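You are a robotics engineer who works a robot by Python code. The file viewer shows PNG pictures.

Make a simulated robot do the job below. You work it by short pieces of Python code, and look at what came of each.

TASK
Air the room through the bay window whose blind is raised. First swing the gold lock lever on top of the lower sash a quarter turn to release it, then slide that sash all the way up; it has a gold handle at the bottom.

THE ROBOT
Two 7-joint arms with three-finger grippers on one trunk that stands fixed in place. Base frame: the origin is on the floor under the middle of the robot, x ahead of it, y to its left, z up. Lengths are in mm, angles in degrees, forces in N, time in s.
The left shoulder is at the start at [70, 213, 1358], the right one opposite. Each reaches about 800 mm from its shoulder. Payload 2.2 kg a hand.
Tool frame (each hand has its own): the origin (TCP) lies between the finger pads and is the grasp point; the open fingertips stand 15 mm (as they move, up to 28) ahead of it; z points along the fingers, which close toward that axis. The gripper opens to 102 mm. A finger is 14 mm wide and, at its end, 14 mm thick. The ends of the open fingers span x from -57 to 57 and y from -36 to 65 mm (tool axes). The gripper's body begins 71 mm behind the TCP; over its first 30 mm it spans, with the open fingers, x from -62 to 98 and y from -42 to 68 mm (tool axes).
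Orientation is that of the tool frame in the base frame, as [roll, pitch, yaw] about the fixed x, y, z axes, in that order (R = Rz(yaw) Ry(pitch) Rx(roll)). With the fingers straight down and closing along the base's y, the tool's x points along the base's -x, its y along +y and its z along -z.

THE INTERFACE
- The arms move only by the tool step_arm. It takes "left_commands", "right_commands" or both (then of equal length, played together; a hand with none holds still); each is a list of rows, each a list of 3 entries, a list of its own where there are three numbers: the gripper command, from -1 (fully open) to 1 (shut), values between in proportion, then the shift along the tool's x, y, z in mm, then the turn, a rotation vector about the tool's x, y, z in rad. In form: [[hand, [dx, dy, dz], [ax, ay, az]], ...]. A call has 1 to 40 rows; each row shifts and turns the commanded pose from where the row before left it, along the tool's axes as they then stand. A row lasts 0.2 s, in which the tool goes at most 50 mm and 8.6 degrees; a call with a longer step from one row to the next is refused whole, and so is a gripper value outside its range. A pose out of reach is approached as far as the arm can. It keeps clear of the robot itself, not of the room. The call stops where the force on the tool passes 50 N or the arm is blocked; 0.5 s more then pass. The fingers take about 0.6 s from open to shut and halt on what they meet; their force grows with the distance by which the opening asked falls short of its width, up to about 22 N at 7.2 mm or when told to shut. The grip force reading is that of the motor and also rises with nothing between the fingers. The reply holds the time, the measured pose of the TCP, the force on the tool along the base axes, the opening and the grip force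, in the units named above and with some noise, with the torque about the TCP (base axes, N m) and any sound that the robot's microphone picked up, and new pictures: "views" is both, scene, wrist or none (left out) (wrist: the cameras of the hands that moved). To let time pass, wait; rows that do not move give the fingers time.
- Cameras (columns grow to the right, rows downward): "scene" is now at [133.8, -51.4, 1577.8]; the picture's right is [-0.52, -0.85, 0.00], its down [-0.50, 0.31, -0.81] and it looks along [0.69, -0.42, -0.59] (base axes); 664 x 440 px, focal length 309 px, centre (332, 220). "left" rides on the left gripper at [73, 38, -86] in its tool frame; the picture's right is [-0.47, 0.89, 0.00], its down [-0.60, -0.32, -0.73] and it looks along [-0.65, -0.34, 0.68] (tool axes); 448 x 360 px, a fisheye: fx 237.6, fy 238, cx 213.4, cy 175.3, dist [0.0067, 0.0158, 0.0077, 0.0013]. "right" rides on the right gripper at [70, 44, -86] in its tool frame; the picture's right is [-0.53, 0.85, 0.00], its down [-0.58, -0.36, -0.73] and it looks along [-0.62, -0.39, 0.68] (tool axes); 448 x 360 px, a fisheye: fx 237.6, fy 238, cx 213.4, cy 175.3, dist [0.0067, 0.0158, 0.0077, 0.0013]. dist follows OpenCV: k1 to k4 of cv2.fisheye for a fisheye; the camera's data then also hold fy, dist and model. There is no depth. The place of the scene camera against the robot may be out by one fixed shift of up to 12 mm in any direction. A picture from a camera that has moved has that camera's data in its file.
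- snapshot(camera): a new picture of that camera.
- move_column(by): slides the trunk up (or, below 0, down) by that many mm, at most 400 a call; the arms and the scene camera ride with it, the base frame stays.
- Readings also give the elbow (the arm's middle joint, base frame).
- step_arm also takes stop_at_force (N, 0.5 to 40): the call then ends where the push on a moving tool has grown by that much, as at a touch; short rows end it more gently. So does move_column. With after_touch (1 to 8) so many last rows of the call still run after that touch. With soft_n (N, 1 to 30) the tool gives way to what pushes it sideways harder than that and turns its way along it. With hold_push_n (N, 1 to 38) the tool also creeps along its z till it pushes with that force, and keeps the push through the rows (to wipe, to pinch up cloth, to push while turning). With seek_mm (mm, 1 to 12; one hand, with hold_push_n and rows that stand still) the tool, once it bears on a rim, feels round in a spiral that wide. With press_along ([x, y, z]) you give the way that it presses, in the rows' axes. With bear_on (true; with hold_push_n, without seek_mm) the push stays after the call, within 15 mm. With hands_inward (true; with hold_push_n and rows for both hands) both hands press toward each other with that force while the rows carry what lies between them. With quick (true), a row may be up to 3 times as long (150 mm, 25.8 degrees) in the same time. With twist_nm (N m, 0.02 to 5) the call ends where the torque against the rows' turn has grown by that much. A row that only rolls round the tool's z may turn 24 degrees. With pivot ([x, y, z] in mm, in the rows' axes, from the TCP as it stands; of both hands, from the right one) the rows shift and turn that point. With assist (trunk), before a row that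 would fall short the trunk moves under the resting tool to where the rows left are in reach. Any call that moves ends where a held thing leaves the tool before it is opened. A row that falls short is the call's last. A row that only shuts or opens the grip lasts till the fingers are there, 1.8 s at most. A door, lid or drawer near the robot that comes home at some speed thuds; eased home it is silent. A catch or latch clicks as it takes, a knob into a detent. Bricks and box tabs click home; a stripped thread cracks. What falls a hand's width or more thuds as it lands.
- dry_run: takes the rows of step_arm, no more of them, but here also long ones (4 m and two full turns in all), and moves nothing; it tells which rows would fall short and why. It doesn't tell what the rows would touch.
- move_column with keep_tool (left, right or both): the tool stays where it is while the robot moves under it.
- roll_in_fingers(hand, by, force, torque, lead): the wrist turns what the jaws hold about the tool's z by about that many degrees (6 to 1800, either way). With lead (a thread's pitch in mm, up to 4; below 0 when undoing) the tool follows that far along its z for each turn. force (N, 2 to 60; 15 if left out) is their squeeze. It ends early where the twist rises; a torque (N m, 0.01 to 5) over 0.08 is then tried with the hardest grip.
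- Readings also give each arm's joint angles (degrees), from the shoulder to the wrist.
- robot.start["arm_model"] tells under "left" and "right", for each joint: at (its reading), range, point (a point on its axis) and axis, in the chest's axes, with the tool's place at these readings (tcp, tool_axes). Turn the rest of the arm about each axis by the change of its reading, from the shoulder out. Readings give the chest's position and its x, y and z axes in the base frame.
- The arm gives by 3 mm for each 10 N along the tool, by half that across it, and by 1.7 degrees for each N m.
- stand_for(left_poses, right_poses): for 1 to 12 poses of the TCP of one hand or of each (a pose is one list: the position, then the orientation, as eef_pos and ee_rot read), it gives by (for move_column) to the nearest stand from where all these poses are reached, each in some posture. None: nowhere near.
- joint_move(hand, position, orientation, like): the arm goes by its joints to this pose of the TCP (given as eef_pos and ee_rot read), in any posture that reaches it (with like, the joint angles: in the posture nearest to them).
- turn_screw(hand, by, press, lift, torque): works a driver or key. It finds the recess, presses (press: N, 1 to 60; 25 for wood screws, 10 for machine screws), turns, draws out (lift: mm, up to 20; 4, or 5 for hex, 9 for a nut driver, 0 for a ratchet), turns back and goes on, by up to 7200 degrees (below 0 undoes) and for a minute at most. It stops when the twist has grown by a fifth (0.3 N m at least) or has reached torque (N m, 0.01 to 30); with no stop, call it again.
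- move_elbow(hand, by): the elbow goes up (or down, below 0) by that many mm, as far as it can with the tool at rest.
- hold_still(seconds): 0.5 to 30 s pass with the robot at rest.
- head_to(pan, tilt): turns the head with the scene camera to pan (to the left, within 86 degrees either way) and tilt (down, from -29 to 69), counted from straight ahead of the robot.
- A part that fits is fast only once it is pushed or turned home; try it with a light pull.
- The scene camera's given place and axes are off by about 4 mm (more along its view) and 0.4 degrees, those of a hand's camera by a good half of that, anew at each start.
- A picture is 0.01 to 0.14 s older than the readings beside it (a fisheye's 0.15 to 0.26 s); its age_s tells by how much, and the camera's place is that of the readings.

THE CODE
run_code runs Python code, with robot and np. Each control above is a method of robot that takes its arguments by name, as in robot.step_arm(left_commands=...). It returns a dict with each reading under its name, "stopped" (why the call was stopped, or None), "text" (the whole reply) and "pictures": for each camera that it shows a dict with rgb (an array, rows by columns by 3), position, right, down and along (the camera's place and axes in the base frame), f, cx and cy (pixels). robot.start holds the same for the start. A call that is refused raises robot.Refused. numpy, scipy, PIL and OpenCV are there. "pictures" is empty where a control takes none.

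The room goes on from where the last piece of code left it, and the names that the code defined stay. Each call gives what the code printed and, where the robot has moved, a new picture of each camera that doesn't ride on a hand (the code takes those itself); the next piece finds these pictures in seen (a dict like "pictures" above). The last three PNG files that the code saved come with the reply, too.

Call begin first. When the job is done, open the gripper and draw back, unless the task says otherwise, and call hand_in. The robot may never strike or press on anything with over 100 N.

Request:
begin()

```text
The code runs in /workdir/runs/start0.
time: 0.0
left_eef_pos: [285.0, -22.7, 1526.2]
left_ee_rot: [-179.9, 0.0, -180.0]
left_force: [-1.2, -0.1, -0.4]
left_wrist_torque: [-0.02, -0.05, 0.0]
left_width: 100.1
left_grasp_force: 0.0
left_joint angles: [142.3, 6.3, -77.3, 74.1, -39.7, 115.2, -94.0]
left_elbow: [249.2, 220.7, 1600.0]
right_eef_pos: [194.2, -209.6, 1538.1]
right_ee_rot: [-180.0, 0.0, -180.0]
right_force: [-0.2, 0.1, -0.3]
right_wrist_torque: [0.02, 0.01, -0.03]
right_width: 99.6
right_grasp_force: 0.1
right_joint angles: [15.9, 143.7, 42.3, 101.1, -15.2, 115.2, -134.4]
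right_elbow: [22.3, -374.7, 1611.6]
trunk travel left (down, up): [-895.0, 45.0]
chest position: [0.8, -0.0, 1358.4]
chest axes: [[1.0, 0.0, 0.0], [0.0, 1.0, 0.0], [0.0, 0.0, 1.0]]
head pan, tilt: [-31.5, 35.9]
at 0 s; pictures: scene
```

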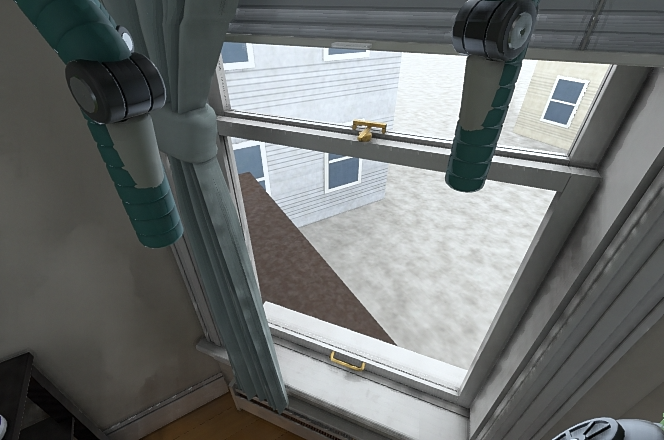

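```python
import json
from PIL import Image
s=robot.start
print(s.keys())
for k,v in s.items():
    if k not in('pictures','text'): print(k,v)
p=s['pictures']['scene']
print({k:v for k,v in p.items() if k!='rgb'})
im=Image.fromarray(p['rgb']); im.resize((1328,880),Image.LANCZOS).save('a.png')
im.crop((330,100,410,160)).resize((960,720),Image.BICUBIC).save('b.png')
```

```text
dict_keys(['stopped', 'text', 'time', 'left_eef_pos', 'left_ee_rot', 'left_force', 'left_wrist_torque', 'left_width', 'left_grasp_force', 'left_joint angles', 'left_elbow', 'right_eef_pos', 'right_ee_rot', 'right_force', 'right_wrist_torque', 'right_width', 'right_grasp_force', 'right_joint angles', 'right_elbow', 'trunk travel left (down, up)', 'chest position', 'chest axes', 'head pan, tilt', 'pictures', 'arm_model'])
stopped None
time 0.0
left_eef_pos [285.0, -22.7, 1526.2]
left_ee_rot [-179.9, 0.0, -180.0]
left_force [-1.2, -0.1, -0.4]
left_wrist_torque [-0.02, -0.05, 0.0]
left_width 100.1
left_grasp_force 0.0
left_joint angles [142.3, 6.3, -77.3, 74.1, -39.7, 115.2, -94.0]
left_elbow [249.2, 220.7, 1600.0]
right_eef_pos [194.2, -209.6, 1538.1]
right_ee_rot [-180.0, 0.0, -180.0]
right_force [-0.2, 0.1, -0.3]
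right_wrist_torque [0.02, 0.01, -0.03]
right_width 99.6
right_grasp_force 0.1
right_joint angles [15.9, 143.7, 42.3, 101.1, -15.2, 115.2, -134.4]
right_elbow [22.3, -374.7, 1611.6]
trunk travel left (down, up) [-895.0, 45.0]
chest position [0.8, -0.0, 1358.4]
chest axes [[1.0, 0.0, 0.0], [0.0, 1.0, 0.0], [0.0, 0.0, 1.0]]
head pan, tilt [-31.5, 35.9]
arm_model {'left': {'at': [142.3, 6.31, -77.26, 74.08, -39.7, 115.16, -93.97], 'range': [[-66.0, 170.0], [-23.0, 147.0], [-147.0, 147.0], [2.0, 144.0], [-164.0, 164.0], [-115.0, 115.0], [-172.0, 172.0]], 'point': [[70.0, 146.2, 0.0], [70.0, 213.3, 0.0], [125.0, 223.2, 71.2], [250.2, 218.6, 243.5], [273.4, 148.9, 301.5], [285.1, -21.9, 382.3], [285.1, -22.0, 327.3]], 'axis': [[0.0, -1.0, 0.0], [-0.7912, 0.0, 0.6115], [-0.6078, -0.1099, -0.7865], [0.7866, -0.2191, -0.5773], [-0.0619, 0.9022, -0.4269], [0.9976, 0.0687, 0.0005], [-0.0006, 0.0018, 1.0]], 'slides': [False, False, False, False, False, False, False], 'tcp': [285.2, -22.3, 168.8], 'tool_axes': [[-1.0, 0.0005, -0.0006], [0.0005, 1.0, -0.0018], [0.0006, -0.0018, -1.0]]}, 'right': {'at': [15.89, 143.65, 42.3, 101.13, -15.2, 115.16, -134.4], 'range': [[-66.0, 170.0], [-23.0, 147.0], [-147.0, 147.0], [2.0, 144.0], [-164.0, 164.0], [-115.0, 115.0], [-172.0, 172.0]], 'point': [[70.0, -146.2, 0.0], [70.0, -213.3, 0.0], [50.1, -266.9, 70.1], [20.8, -376.5, 250.5], [74.4, -332.6, 313.5], [194.3, -210.2, 394.0], [194.3, -210.2, 339.0]], 'axis': [[0.0, -1.0, 0.0], [-0.9618, 0.0, -0.2737], [-0.2205, -0.5927, 0.7747], [-0.7673, 0.5957, 0.2374], [0.6334, 0.6463, 0.4255], [-0.7142, 0.6999, 0.0002], [0.0001, 0.0004, -1.0]], 'slides': [False, False, False, False, False, False, False], 'tcp': [194.3, -210.1, 180.5], 'tool_axes': [[-1.0, 0.0003, -0.0001], [0.0003, 1.0, 0.0004], [0.0001,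 0.0004, -1.0]]}}
{'position': array([ 133.8,  -51.4, 1577.8]), 'right': array([-0.5225, -0.8526,  0.    ]), 'down': array([-0.4994,  0.306 , -0.8106]), 'along': array([ 0.6911, -0.4235, -0.5857]), 'f': 309.1, 'cx': 332.0, 'cy': 220.0, 'age_s': 0.032}
at 0 s; pictures: a.png, b.png
```

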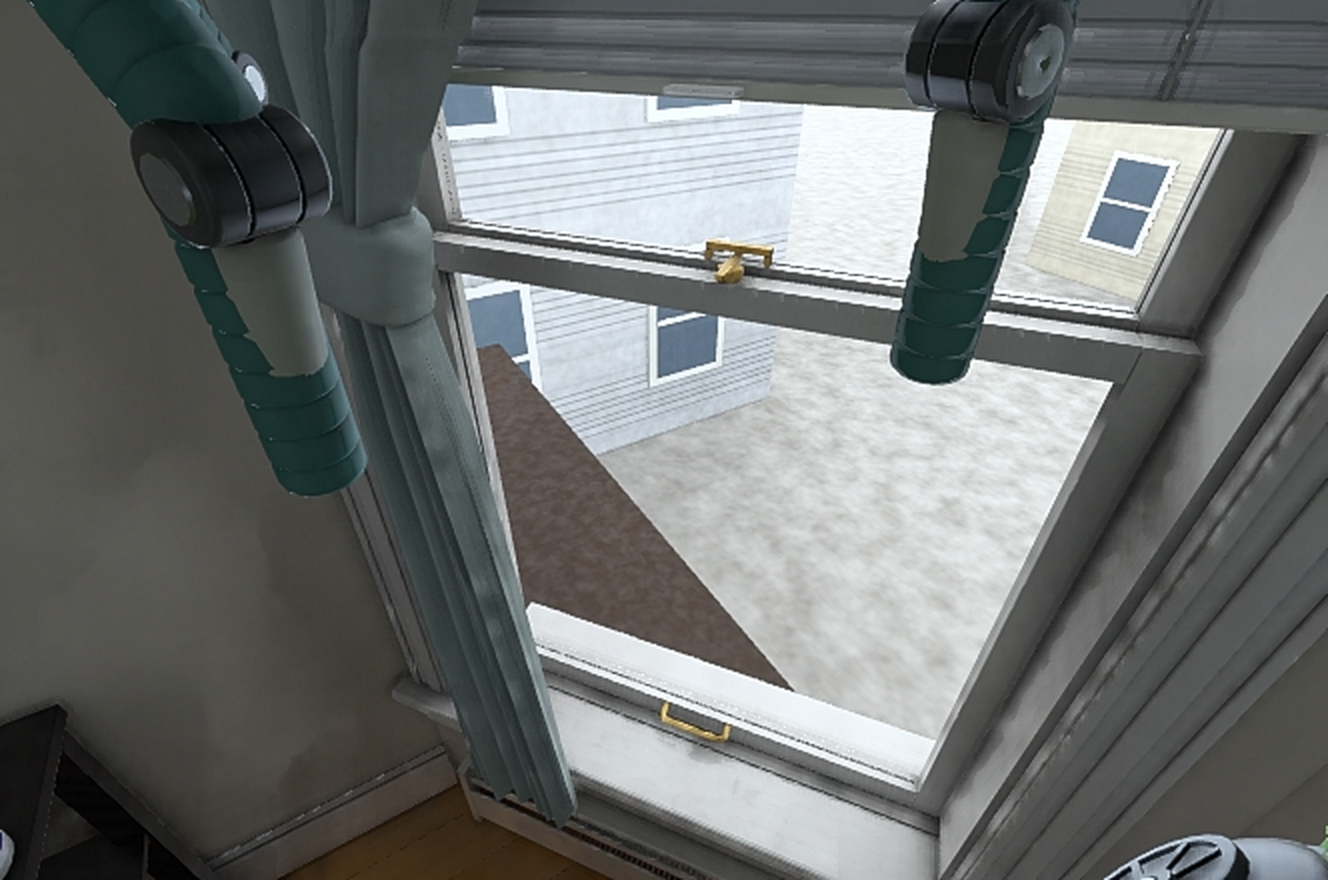

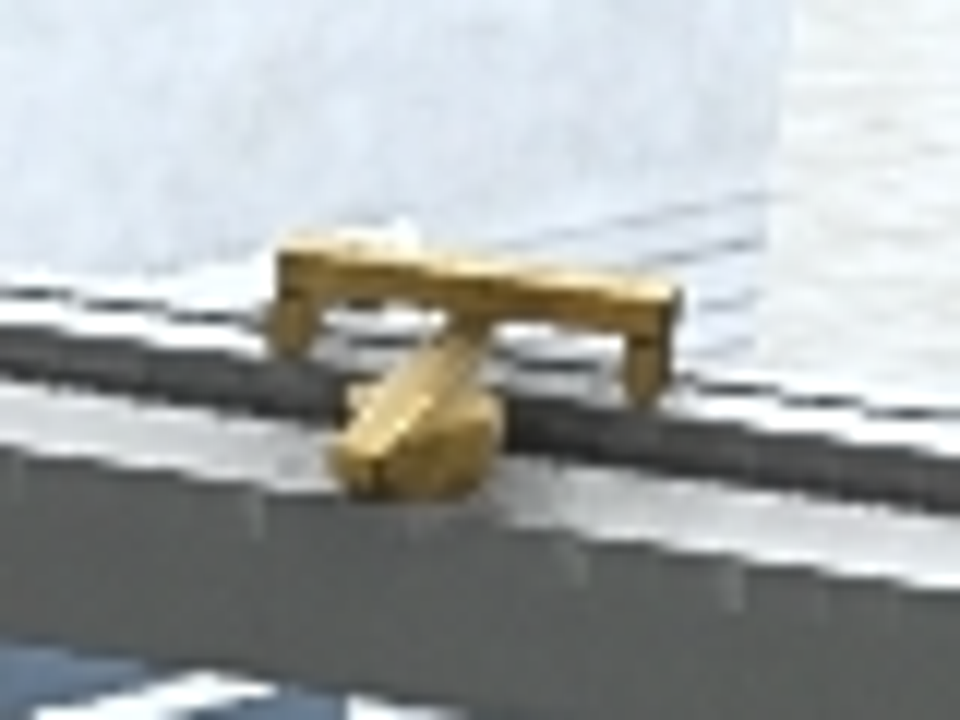

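```python
def save(p,name,scale=2):
    im=Image.fromarray(p['rgb']); im.resize((im.width*scale,im.height*scale),Image.LANCZOS).save(name)
P={}
P['s0']=robot.start['pictures']['scene']
r=robot.snapshot(camera='left'); P['l0']=r['pictures']['left']
r=robot.snapshot(camera='right'); P['r0']=r['pictures']['right']
print({k:v for k,v in P['r0'].items() if k!='rgb'})
Image.fromarray(np.hstack([P['l0']['rgb'],P['r0']['rgb']])).resize((1792,720),Image.LANCZOS).save('a.png')
r=robot.head_to(pan=-75,tilt=30); P['s1']=r['pictures']['scene']; save(P['s1'],'b.png')
r=robot.head_to(pan=-31,tilt=-5); P['s2']=r['pictures']['scene']; save(P['s2'],'c.png')
print(r['text'])
```

```text
{'position': array([ 125. , -166.7, 1623.9]), 'right': array([0.5348, 0.845 , 0.0017]), 'down': array([ 0.5766, -0.3664,  0.7303]), 'along': array([ 0.6177, -0.3896, -0.6832]), 'f': 237.6, 'cx': 213.4, 'cy': 175.3, 'fy': 238.0, 'dist': array([0.0067, 0.0158, 0.0077, 0.0013]), 'model': 'fisheye', 'age_s': 0.197}
time: 3.0
left_eef_pos: [285.0, -22.8, 1526.2]
left_ee_rot: [-179.9, 0.0, -180.0]
left_force: [0.3, -0.2, -0.7]
left_wrist_torque: [-0.01, 0.01, 0.0]
left_width: 100.1
left_grasp_force: 0.2
left_joint angles: [142.3, 6.3, -77.3, 74.1, -39.7, 115.2, -94.0]
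left_elbow: [249.2, 220.7, 1600.0]
right_eef_pos: [194.2, -209.8, 1538.1]
right_ee_rot: [-180.0, 0.0, -180.0]
right_force: [-1.0, 0.9, -0.4]
right_wrist_torque: [0.0, 0.03, 0.01]
right_width: 99.6
right_grasp_force: 0.1
right_joint angles: [15.9, 143.7, 42.3, 101.1, -15.2, 115.2, -134.4]
right_elbow: [22.3, -374.7, 1611.6]
trunk travel left (down, up): [-895.0, 45.0]
chest position: [0.8, -0.1, 1358.4]
chest axes: [[1.0, 0.0, 0.0], [0.0, 1.0, 0.0001], [0.0, -0.0001, 1.0]]
head pan, tilt: [-31.0, -5.0]
at 3 s; pictures: scene, a.png, b.png, c.png
```

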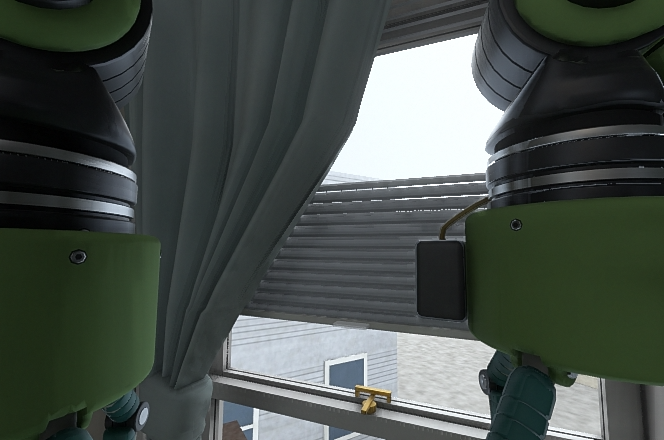

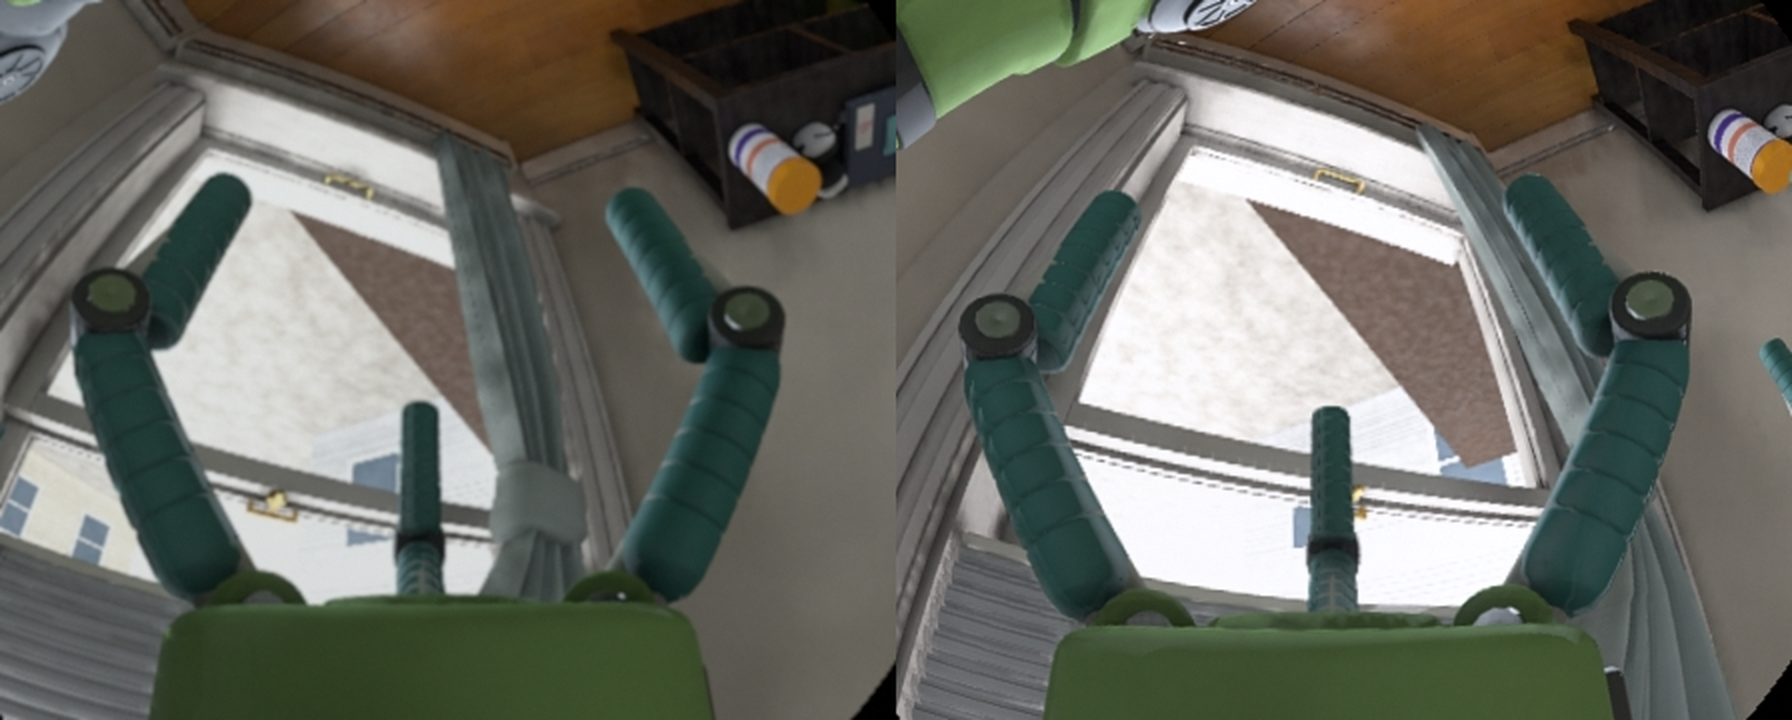

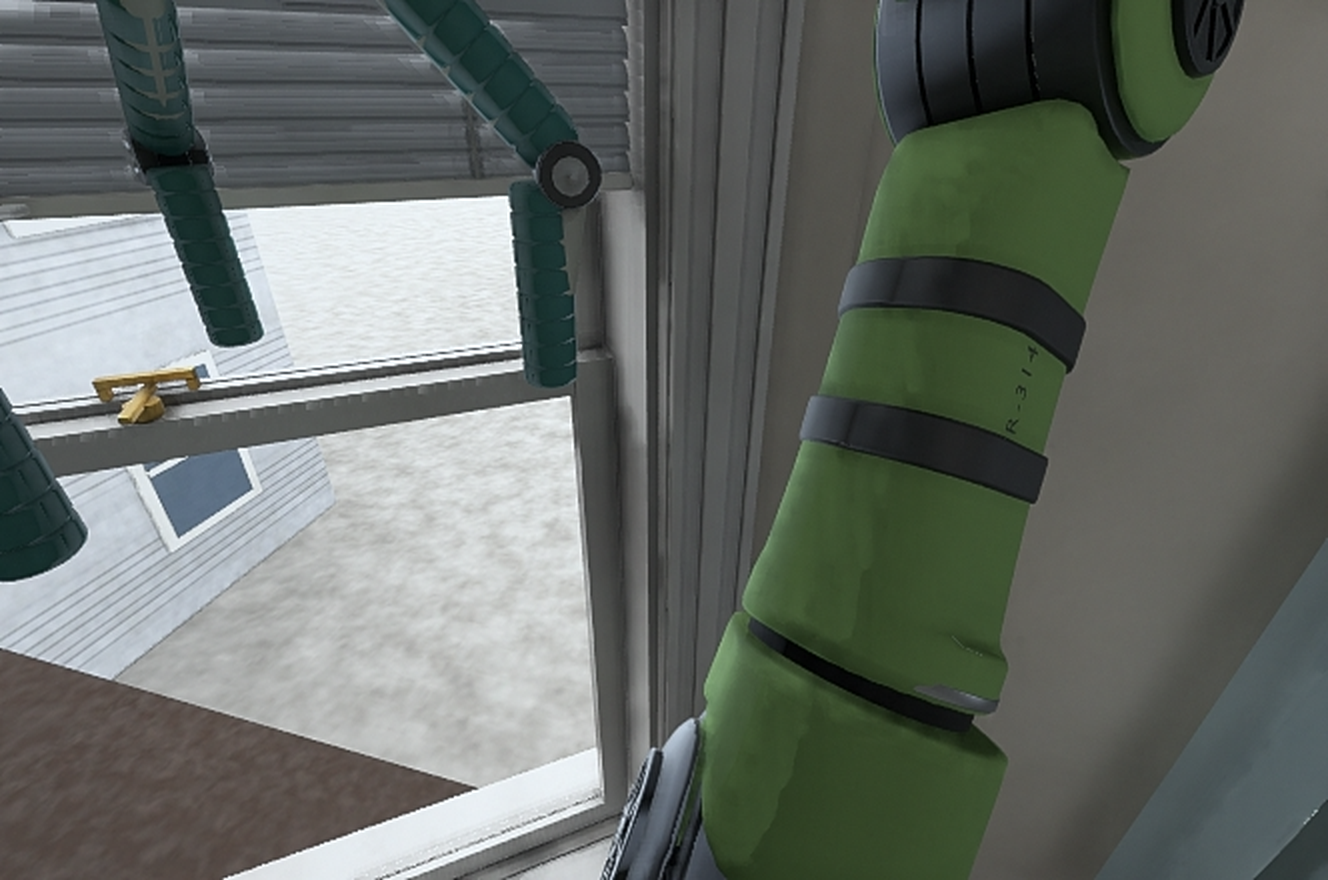

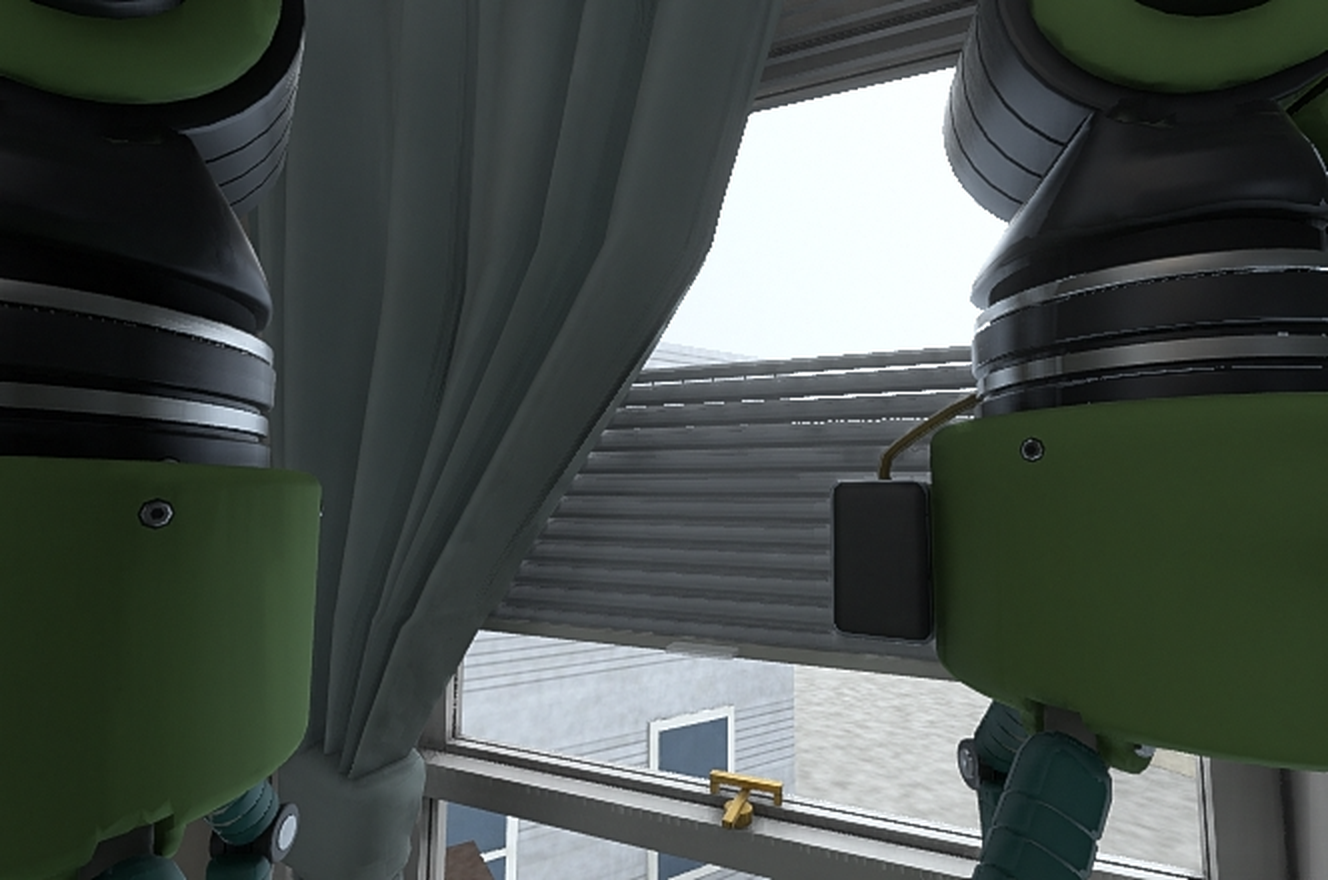

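```python
import cv2
from scipy.spatial.transform import Rotation as Rot
def ray(p,u,v):
    if p.get('model')=='fisheye':
        K=np.array([[p['f'],0,p['cx']],[0,p['fy'],p['cy']],[0,0,1]])
        x=(u-p['cx'])/p['f']; y=(v-p['cy'])/p['fy']
        td=np.hypot(x,y); k=p['dist']; t=td
        for _ in range(30):
            t=t-(t*(1+k[0]*t**2+k[1]*t**4+k[2]*t**6+k[3]*t**8)-td)/(1+3*k[0]*t**2+5*k[1]*t**4+7*k[2]*t**6+9*k[3]*t**8)
        d=np.array([np.sin(t)*x/td,np.sin(t)*y/td,np.cos(t)])
    else:
        d=np.array([(u-p['cx'])/p['f'],(v-p['cy'])/p['f'],1])
    w=d[0]*np.array(p['right'])+d[1]*np.array(p['down'])+d[2]*np.array(p['along'])
    return np.array(p['position'],float),w/np.linalg.norm(w)
def proj(p,X):
    q=np.array(X,float)-p['position']; x,y,z=q@p['right'],q@p['down'],q@p['along']
    if p.get('model')=='fisheye':
        rr=np.hypot(x,y); t=np.arctan2(rr,z); k=p['dist']
        td=t*(1+k[0]*t**2+k[1]*t**4+k[2]*t**6+k[3]*t**8)
        return np.array([p['cx']+p['f']*td*x/rr,p['cy']+p['fy']*td*y/rr])
    return np.array([p['cx']+p['f']*x/z,p['cy']+p['f']*y/z])
def tri(obs):
    A=np.zeros((3,3));b=np.zeros(3)
    for p,u,v in obs:
        o,d=ray(p,u,v); M=np.eye(3)-np.outer(d,d); A+=M; b+=M@o
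    X=np.linalg.solve(A,b)
    return X,[np.round(proj(p,X)-[u,v],1) for p,u,v in obs]
def hitz(p,u,v,z):
    o,d=ray(p,u,v); return o+d*(z-o[2])/d[2]
def crop(p,box,scale,name=None,grid=10):
    from PIL import ImageDraw
    im=Image.fromarray(p['rgb']).crop(box); im=im.resize((im.width*scale,im.height*scale),Image.BICUBIC)
    d=ImageDraw.Draw(im)
    for x in range((box[0]//grid+1)*grid,box[2],grid):
        X=(x-box[0]+.5)*scale; d.line([(X,0),(X,8)],fill='red'); d.text((X+2,8),str(x),fill='red')
    for y in range((box[1]//grid+1)*grid,box[3],grid):
        Y=(y-box[1]+.5)*scale; d.line([(0,Y),(8,Y)],fill='red'); d.text((10,Y-5),str(y),fill='red')
    if name: im.save(name)
    return im
for k in P: print(k,P[k]['position'])
print('lock',tri([(P['s0'],365,134),(P['l0'],137,249),(P['s1'],72,204),(P['s2'],369,407)]))
print('keeperL',tri([(P['s0'],353.5,120.5),(P['l0'],148,259),(P['s1'],47,190),(P['s2'],355.5,386)]))
print('keeperR',tri([(P['s0'],386,124.5),(P['l0'],124,255),(P['s1'],98,184),(P['s2'],391,392)]))
print('handle',tri([(P['s0'],346,365),(P['l0'],175,89),(P['r0'],222,87)]))
```

```text
s0 [ 133.8  -51.4 1577.8]
l0 [ 212.5   15.8 1611.9]
r0 [ 125.  -166.7 1623.9]
s1 [  76.4  -98.5 1588.1]
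s2 [ 136.4  -51.9 1651.8]
lock (array([ 627.76090258, -434.59957998, 1347.66804802]), [array([0.2, 0.1]), array([0.6, 0.3]), array([-2.5,  1.3]), array([ 2.6, -0.2])])
keeperL (array([ 682.43913172, -441.5757283 , 1360.46374584]), [array([-0.3, -0.5]), array([0. , 2.4]), array([-1.2,  3.2]), array([2.2, 1.8])])
keeperR (array([ 640.96140339, -500.43014255, 1353.32194614]), [array([ 0.2, -0.5]), array([0.3, 1.2]), array([-1.3,  2.2]), array([1.9, 0.6])])
handle (array([ 606.90663843, -410.57273933,  503.8702327 ]), [array([2.5, 1.3]), array([0.6, 0.9]), array([ 1.1, -0.1])])
at 3 s; pictures: none, as the robot has not moved
```

```python
p=P['s0']
crop(p,(200,90,420,200),6,'a.png',20)
crop(p,(420,120,640,230),6,'b.png',20)
crop(p,(240,290,490,440),5,'c.png',20)
a=hitz(p,219,120,1335);b=hitz(p,599,176,1335)
print(a,b,np.linalg.norm(a-b),np.degrees(np.arctan2(*(b-a)[[1,0]])))
a=hitz(p,272,342,480);b=hitz(p,468,417,480)
print(a,b,np.linalg.norm(a-b),np.degrees(np.arctan2(*(b-a)[[1,0]])))
```

```text
[ 917.23417158 -209.6404552  1335.        ] [ 294.27952015 -672.72743849 1335.        ] 776.2229395156652 -143.37392435761757
[ 855.54944582 -217.74019028  480.        ] [ 276.13562013 -652.53194962  480.        ] 724.4061398066954 -143.11546120298138
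at 3 s; pictures: a.png, b.png, c.png
```

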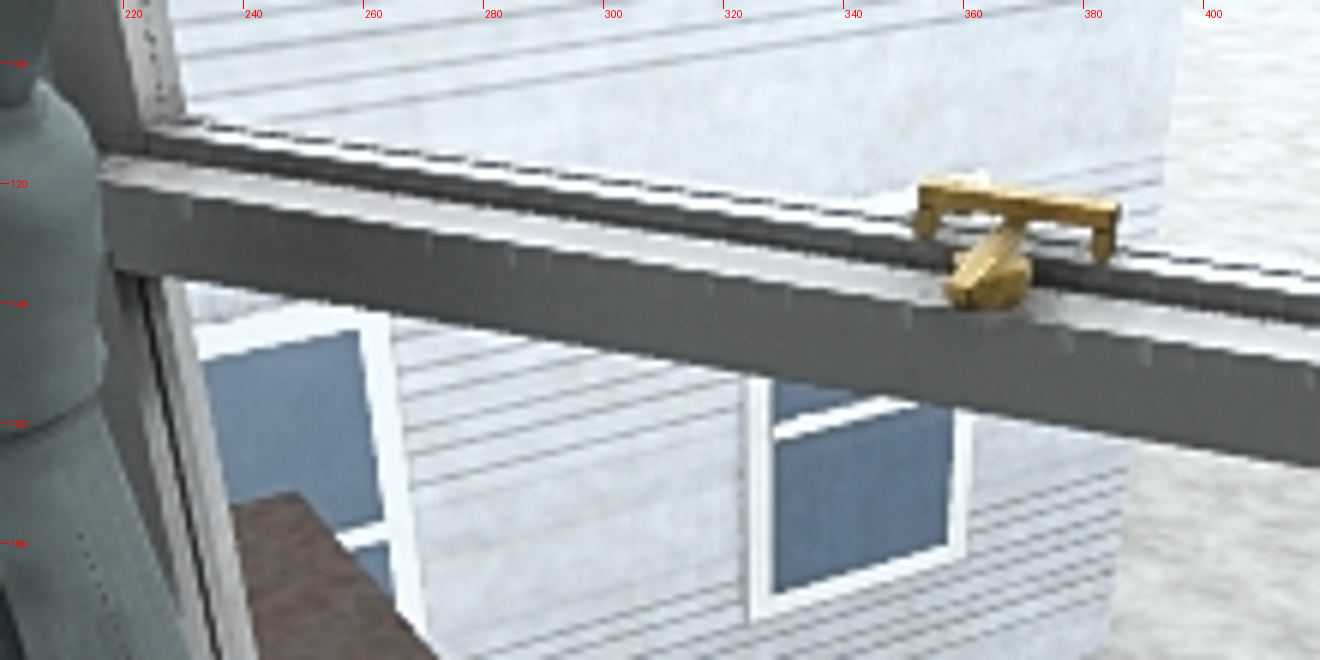

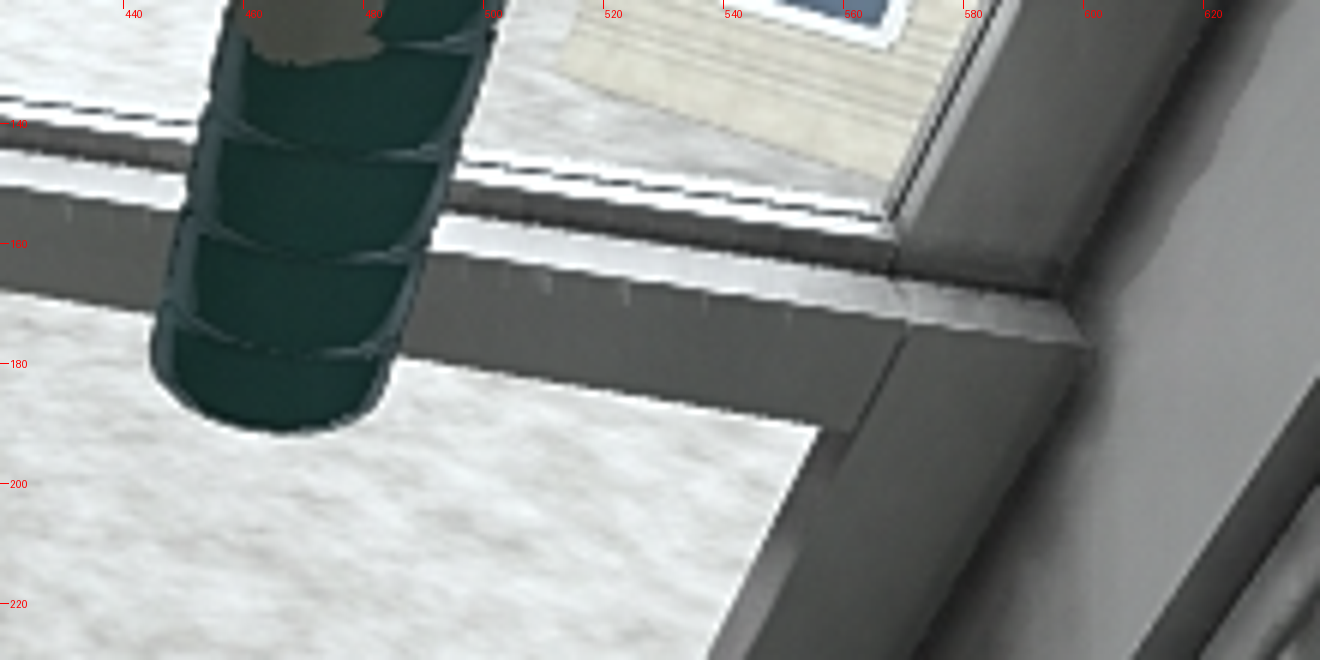

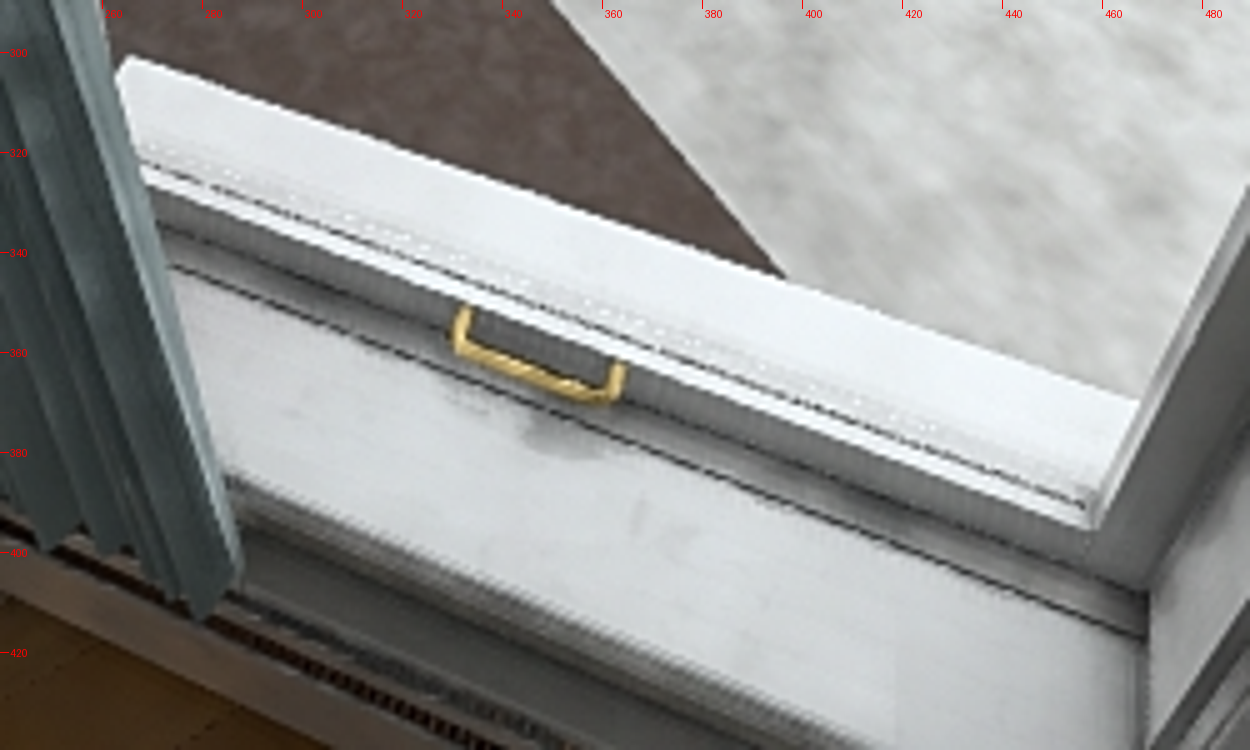

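```python
r=robot.head_to(pan=30,tilt=50); P['s3']=r['pictures']['scene']; save(P['s3'],'a.png')
r=robot.head_to(pan=-85,tilt=60); P['s4']=r['pictures']['scene']; save(P['s4'],'b.png')
r=robot.head_to(pan=-25,tilt=66); P['s5']=r['pictures']['scene']; save(P['s5'],'c.png')
```

```text
at 9 s; pictures: scene, a.png, b.png, c.png
```

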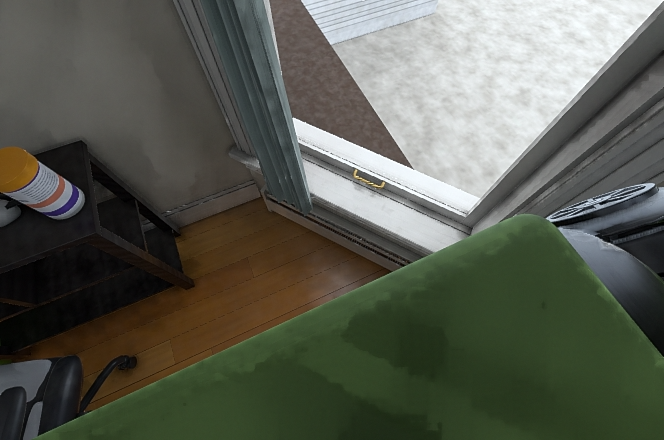

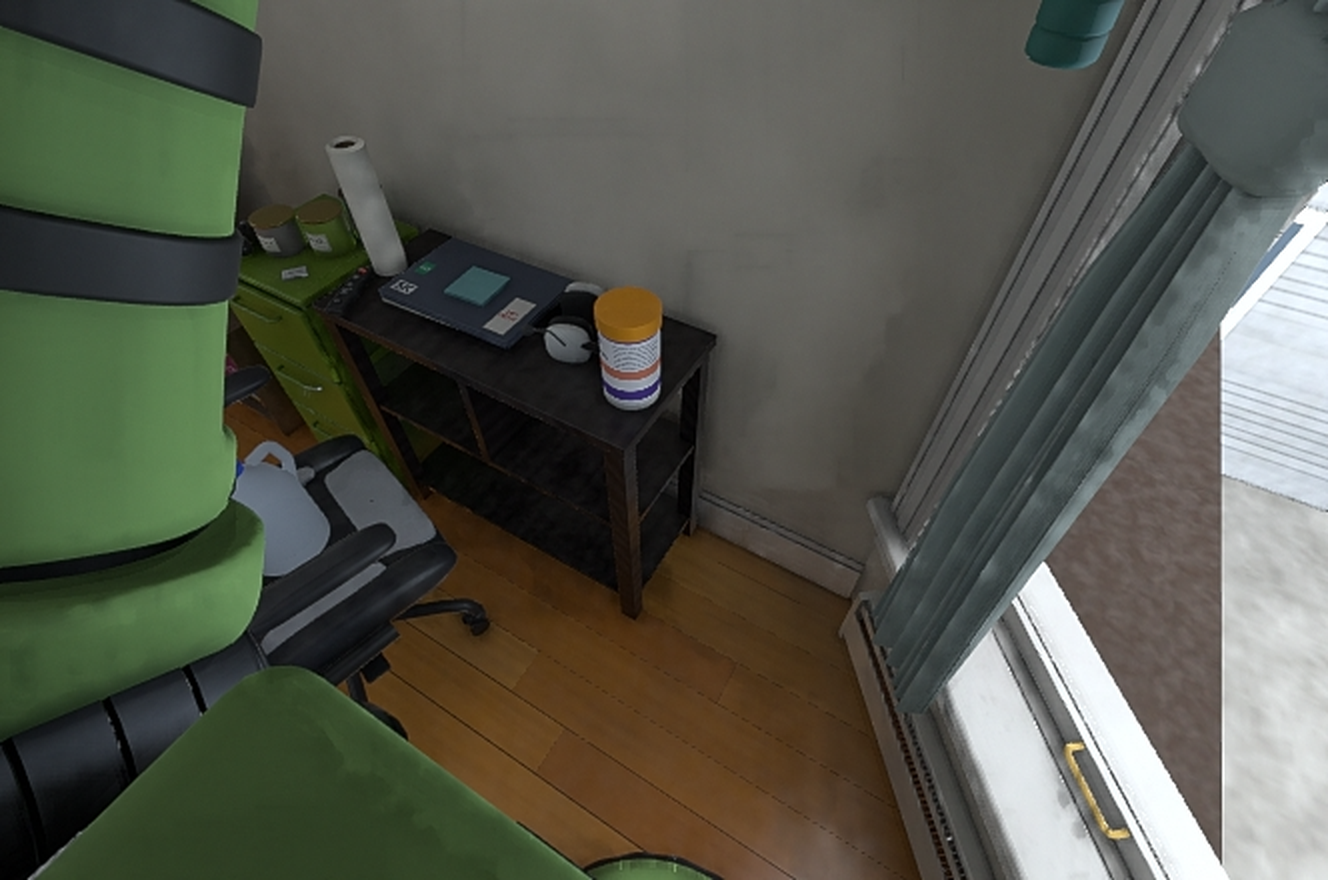

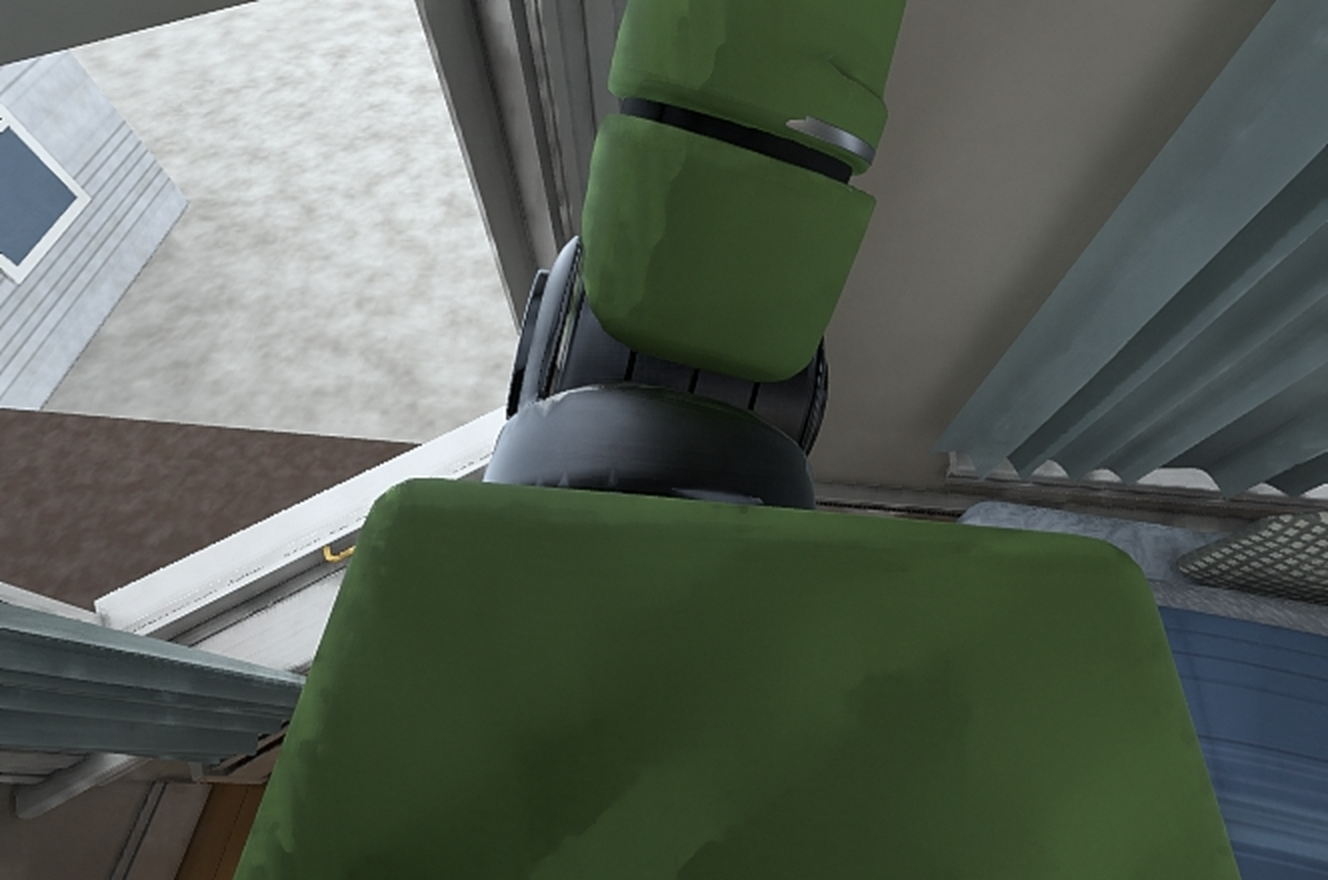

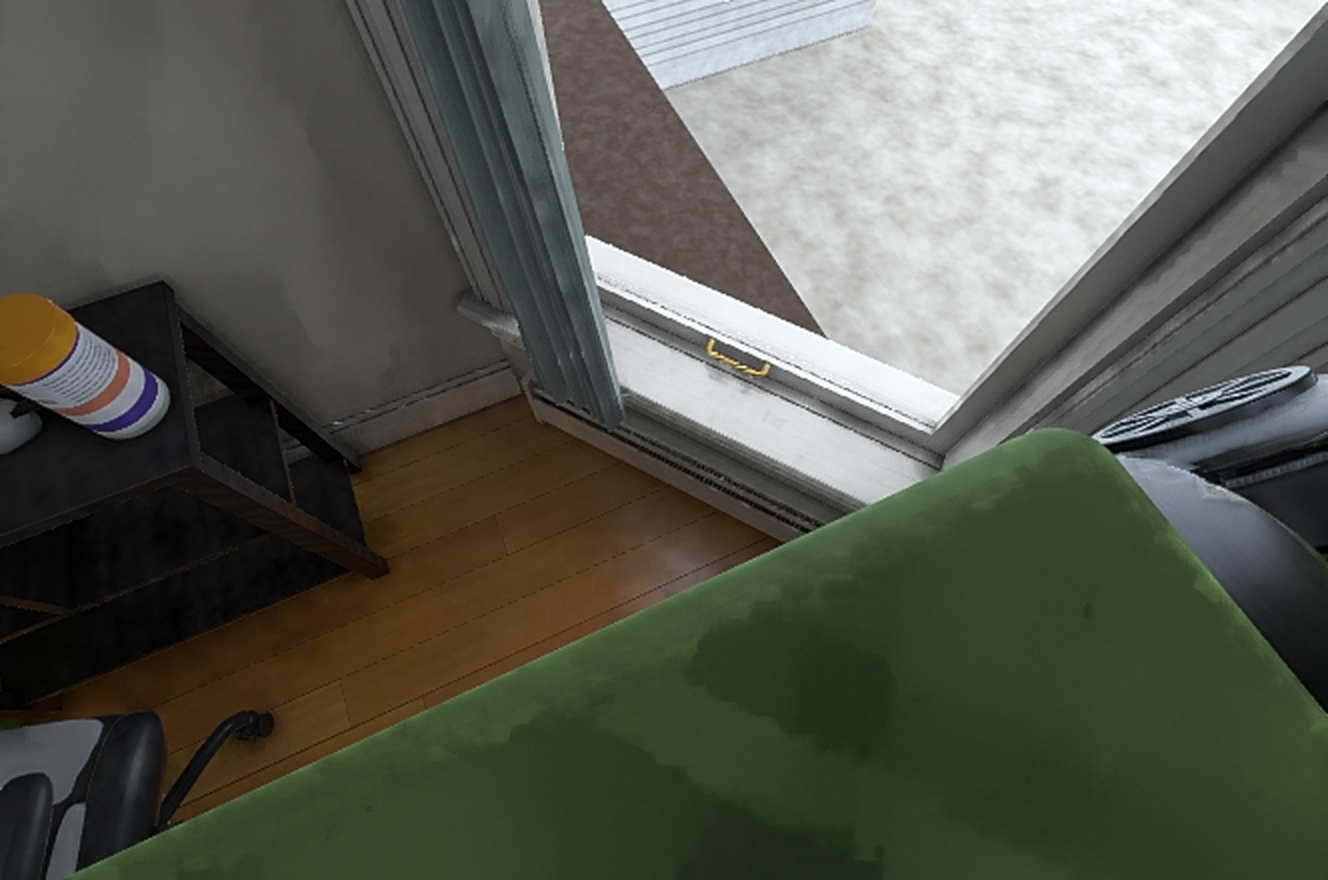

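```python
r=robot.head_to(pan=-40,tilt=20); P['s6']=r['pictures']['scene']
r=robot.move_column(by=-350); print(r['text'])
r=robot.head_to(pan=-40,tilt=21); P['s7']=r['pictures']['scene']
r=robot.head_to(pan=-45,tilt=45); P['s8']=r['pictures']['scene']
save(P['s6'],'a.png');save(P['s7'],'b.png');save(P['s8'],'c.png')
```

```text
time: 15.1
left_eef_pos: [285.0, -22.2, 1177.4]
left_ee_rot: [-179.9, 0.0, 179.9]
left_force: [0.1, 0.2, -0.9]
left_wrist_torque: [-0.02, -0.01, -0.03]
left_width: 100.1
left_grasp_force: 0.1
left_joint angles: [142.1, 6.4, -77.2, 74.5, -39.8, 114.9, -93.8]
left_elbow: [249.6, 219.8, 1255.9]
right_eef_pos: [194.2, -208.8, 1188.8]
right_ee_rot: [-180.0, 0.0, -180.0]
right_force: [0.1, -0.3, -0.1]
right_wrist_torque: [-0.02, 0.02, 0.0]
right_width: 99.6
right_grasp_force: 0.0
right_joint angles: [16.0, 143.5, 42.2, 101.6, -15.2, 114.9, -134.3]
right_elbow: [18.1, -375.6, 1259.1]
trunk travel left (down, up): [-545.0, 395.0]
chest position: [0.1, -0.5, 1009.9]
chest axes: [[1.0, 0.0, 0.0], [0.0, 1.0, 0.0], [0.0, 0.0, 1.0]]
head pan, tilt: [-40.0, 20.0]
at 17 s; pictures: scene, a.png, b.png, c.png
```

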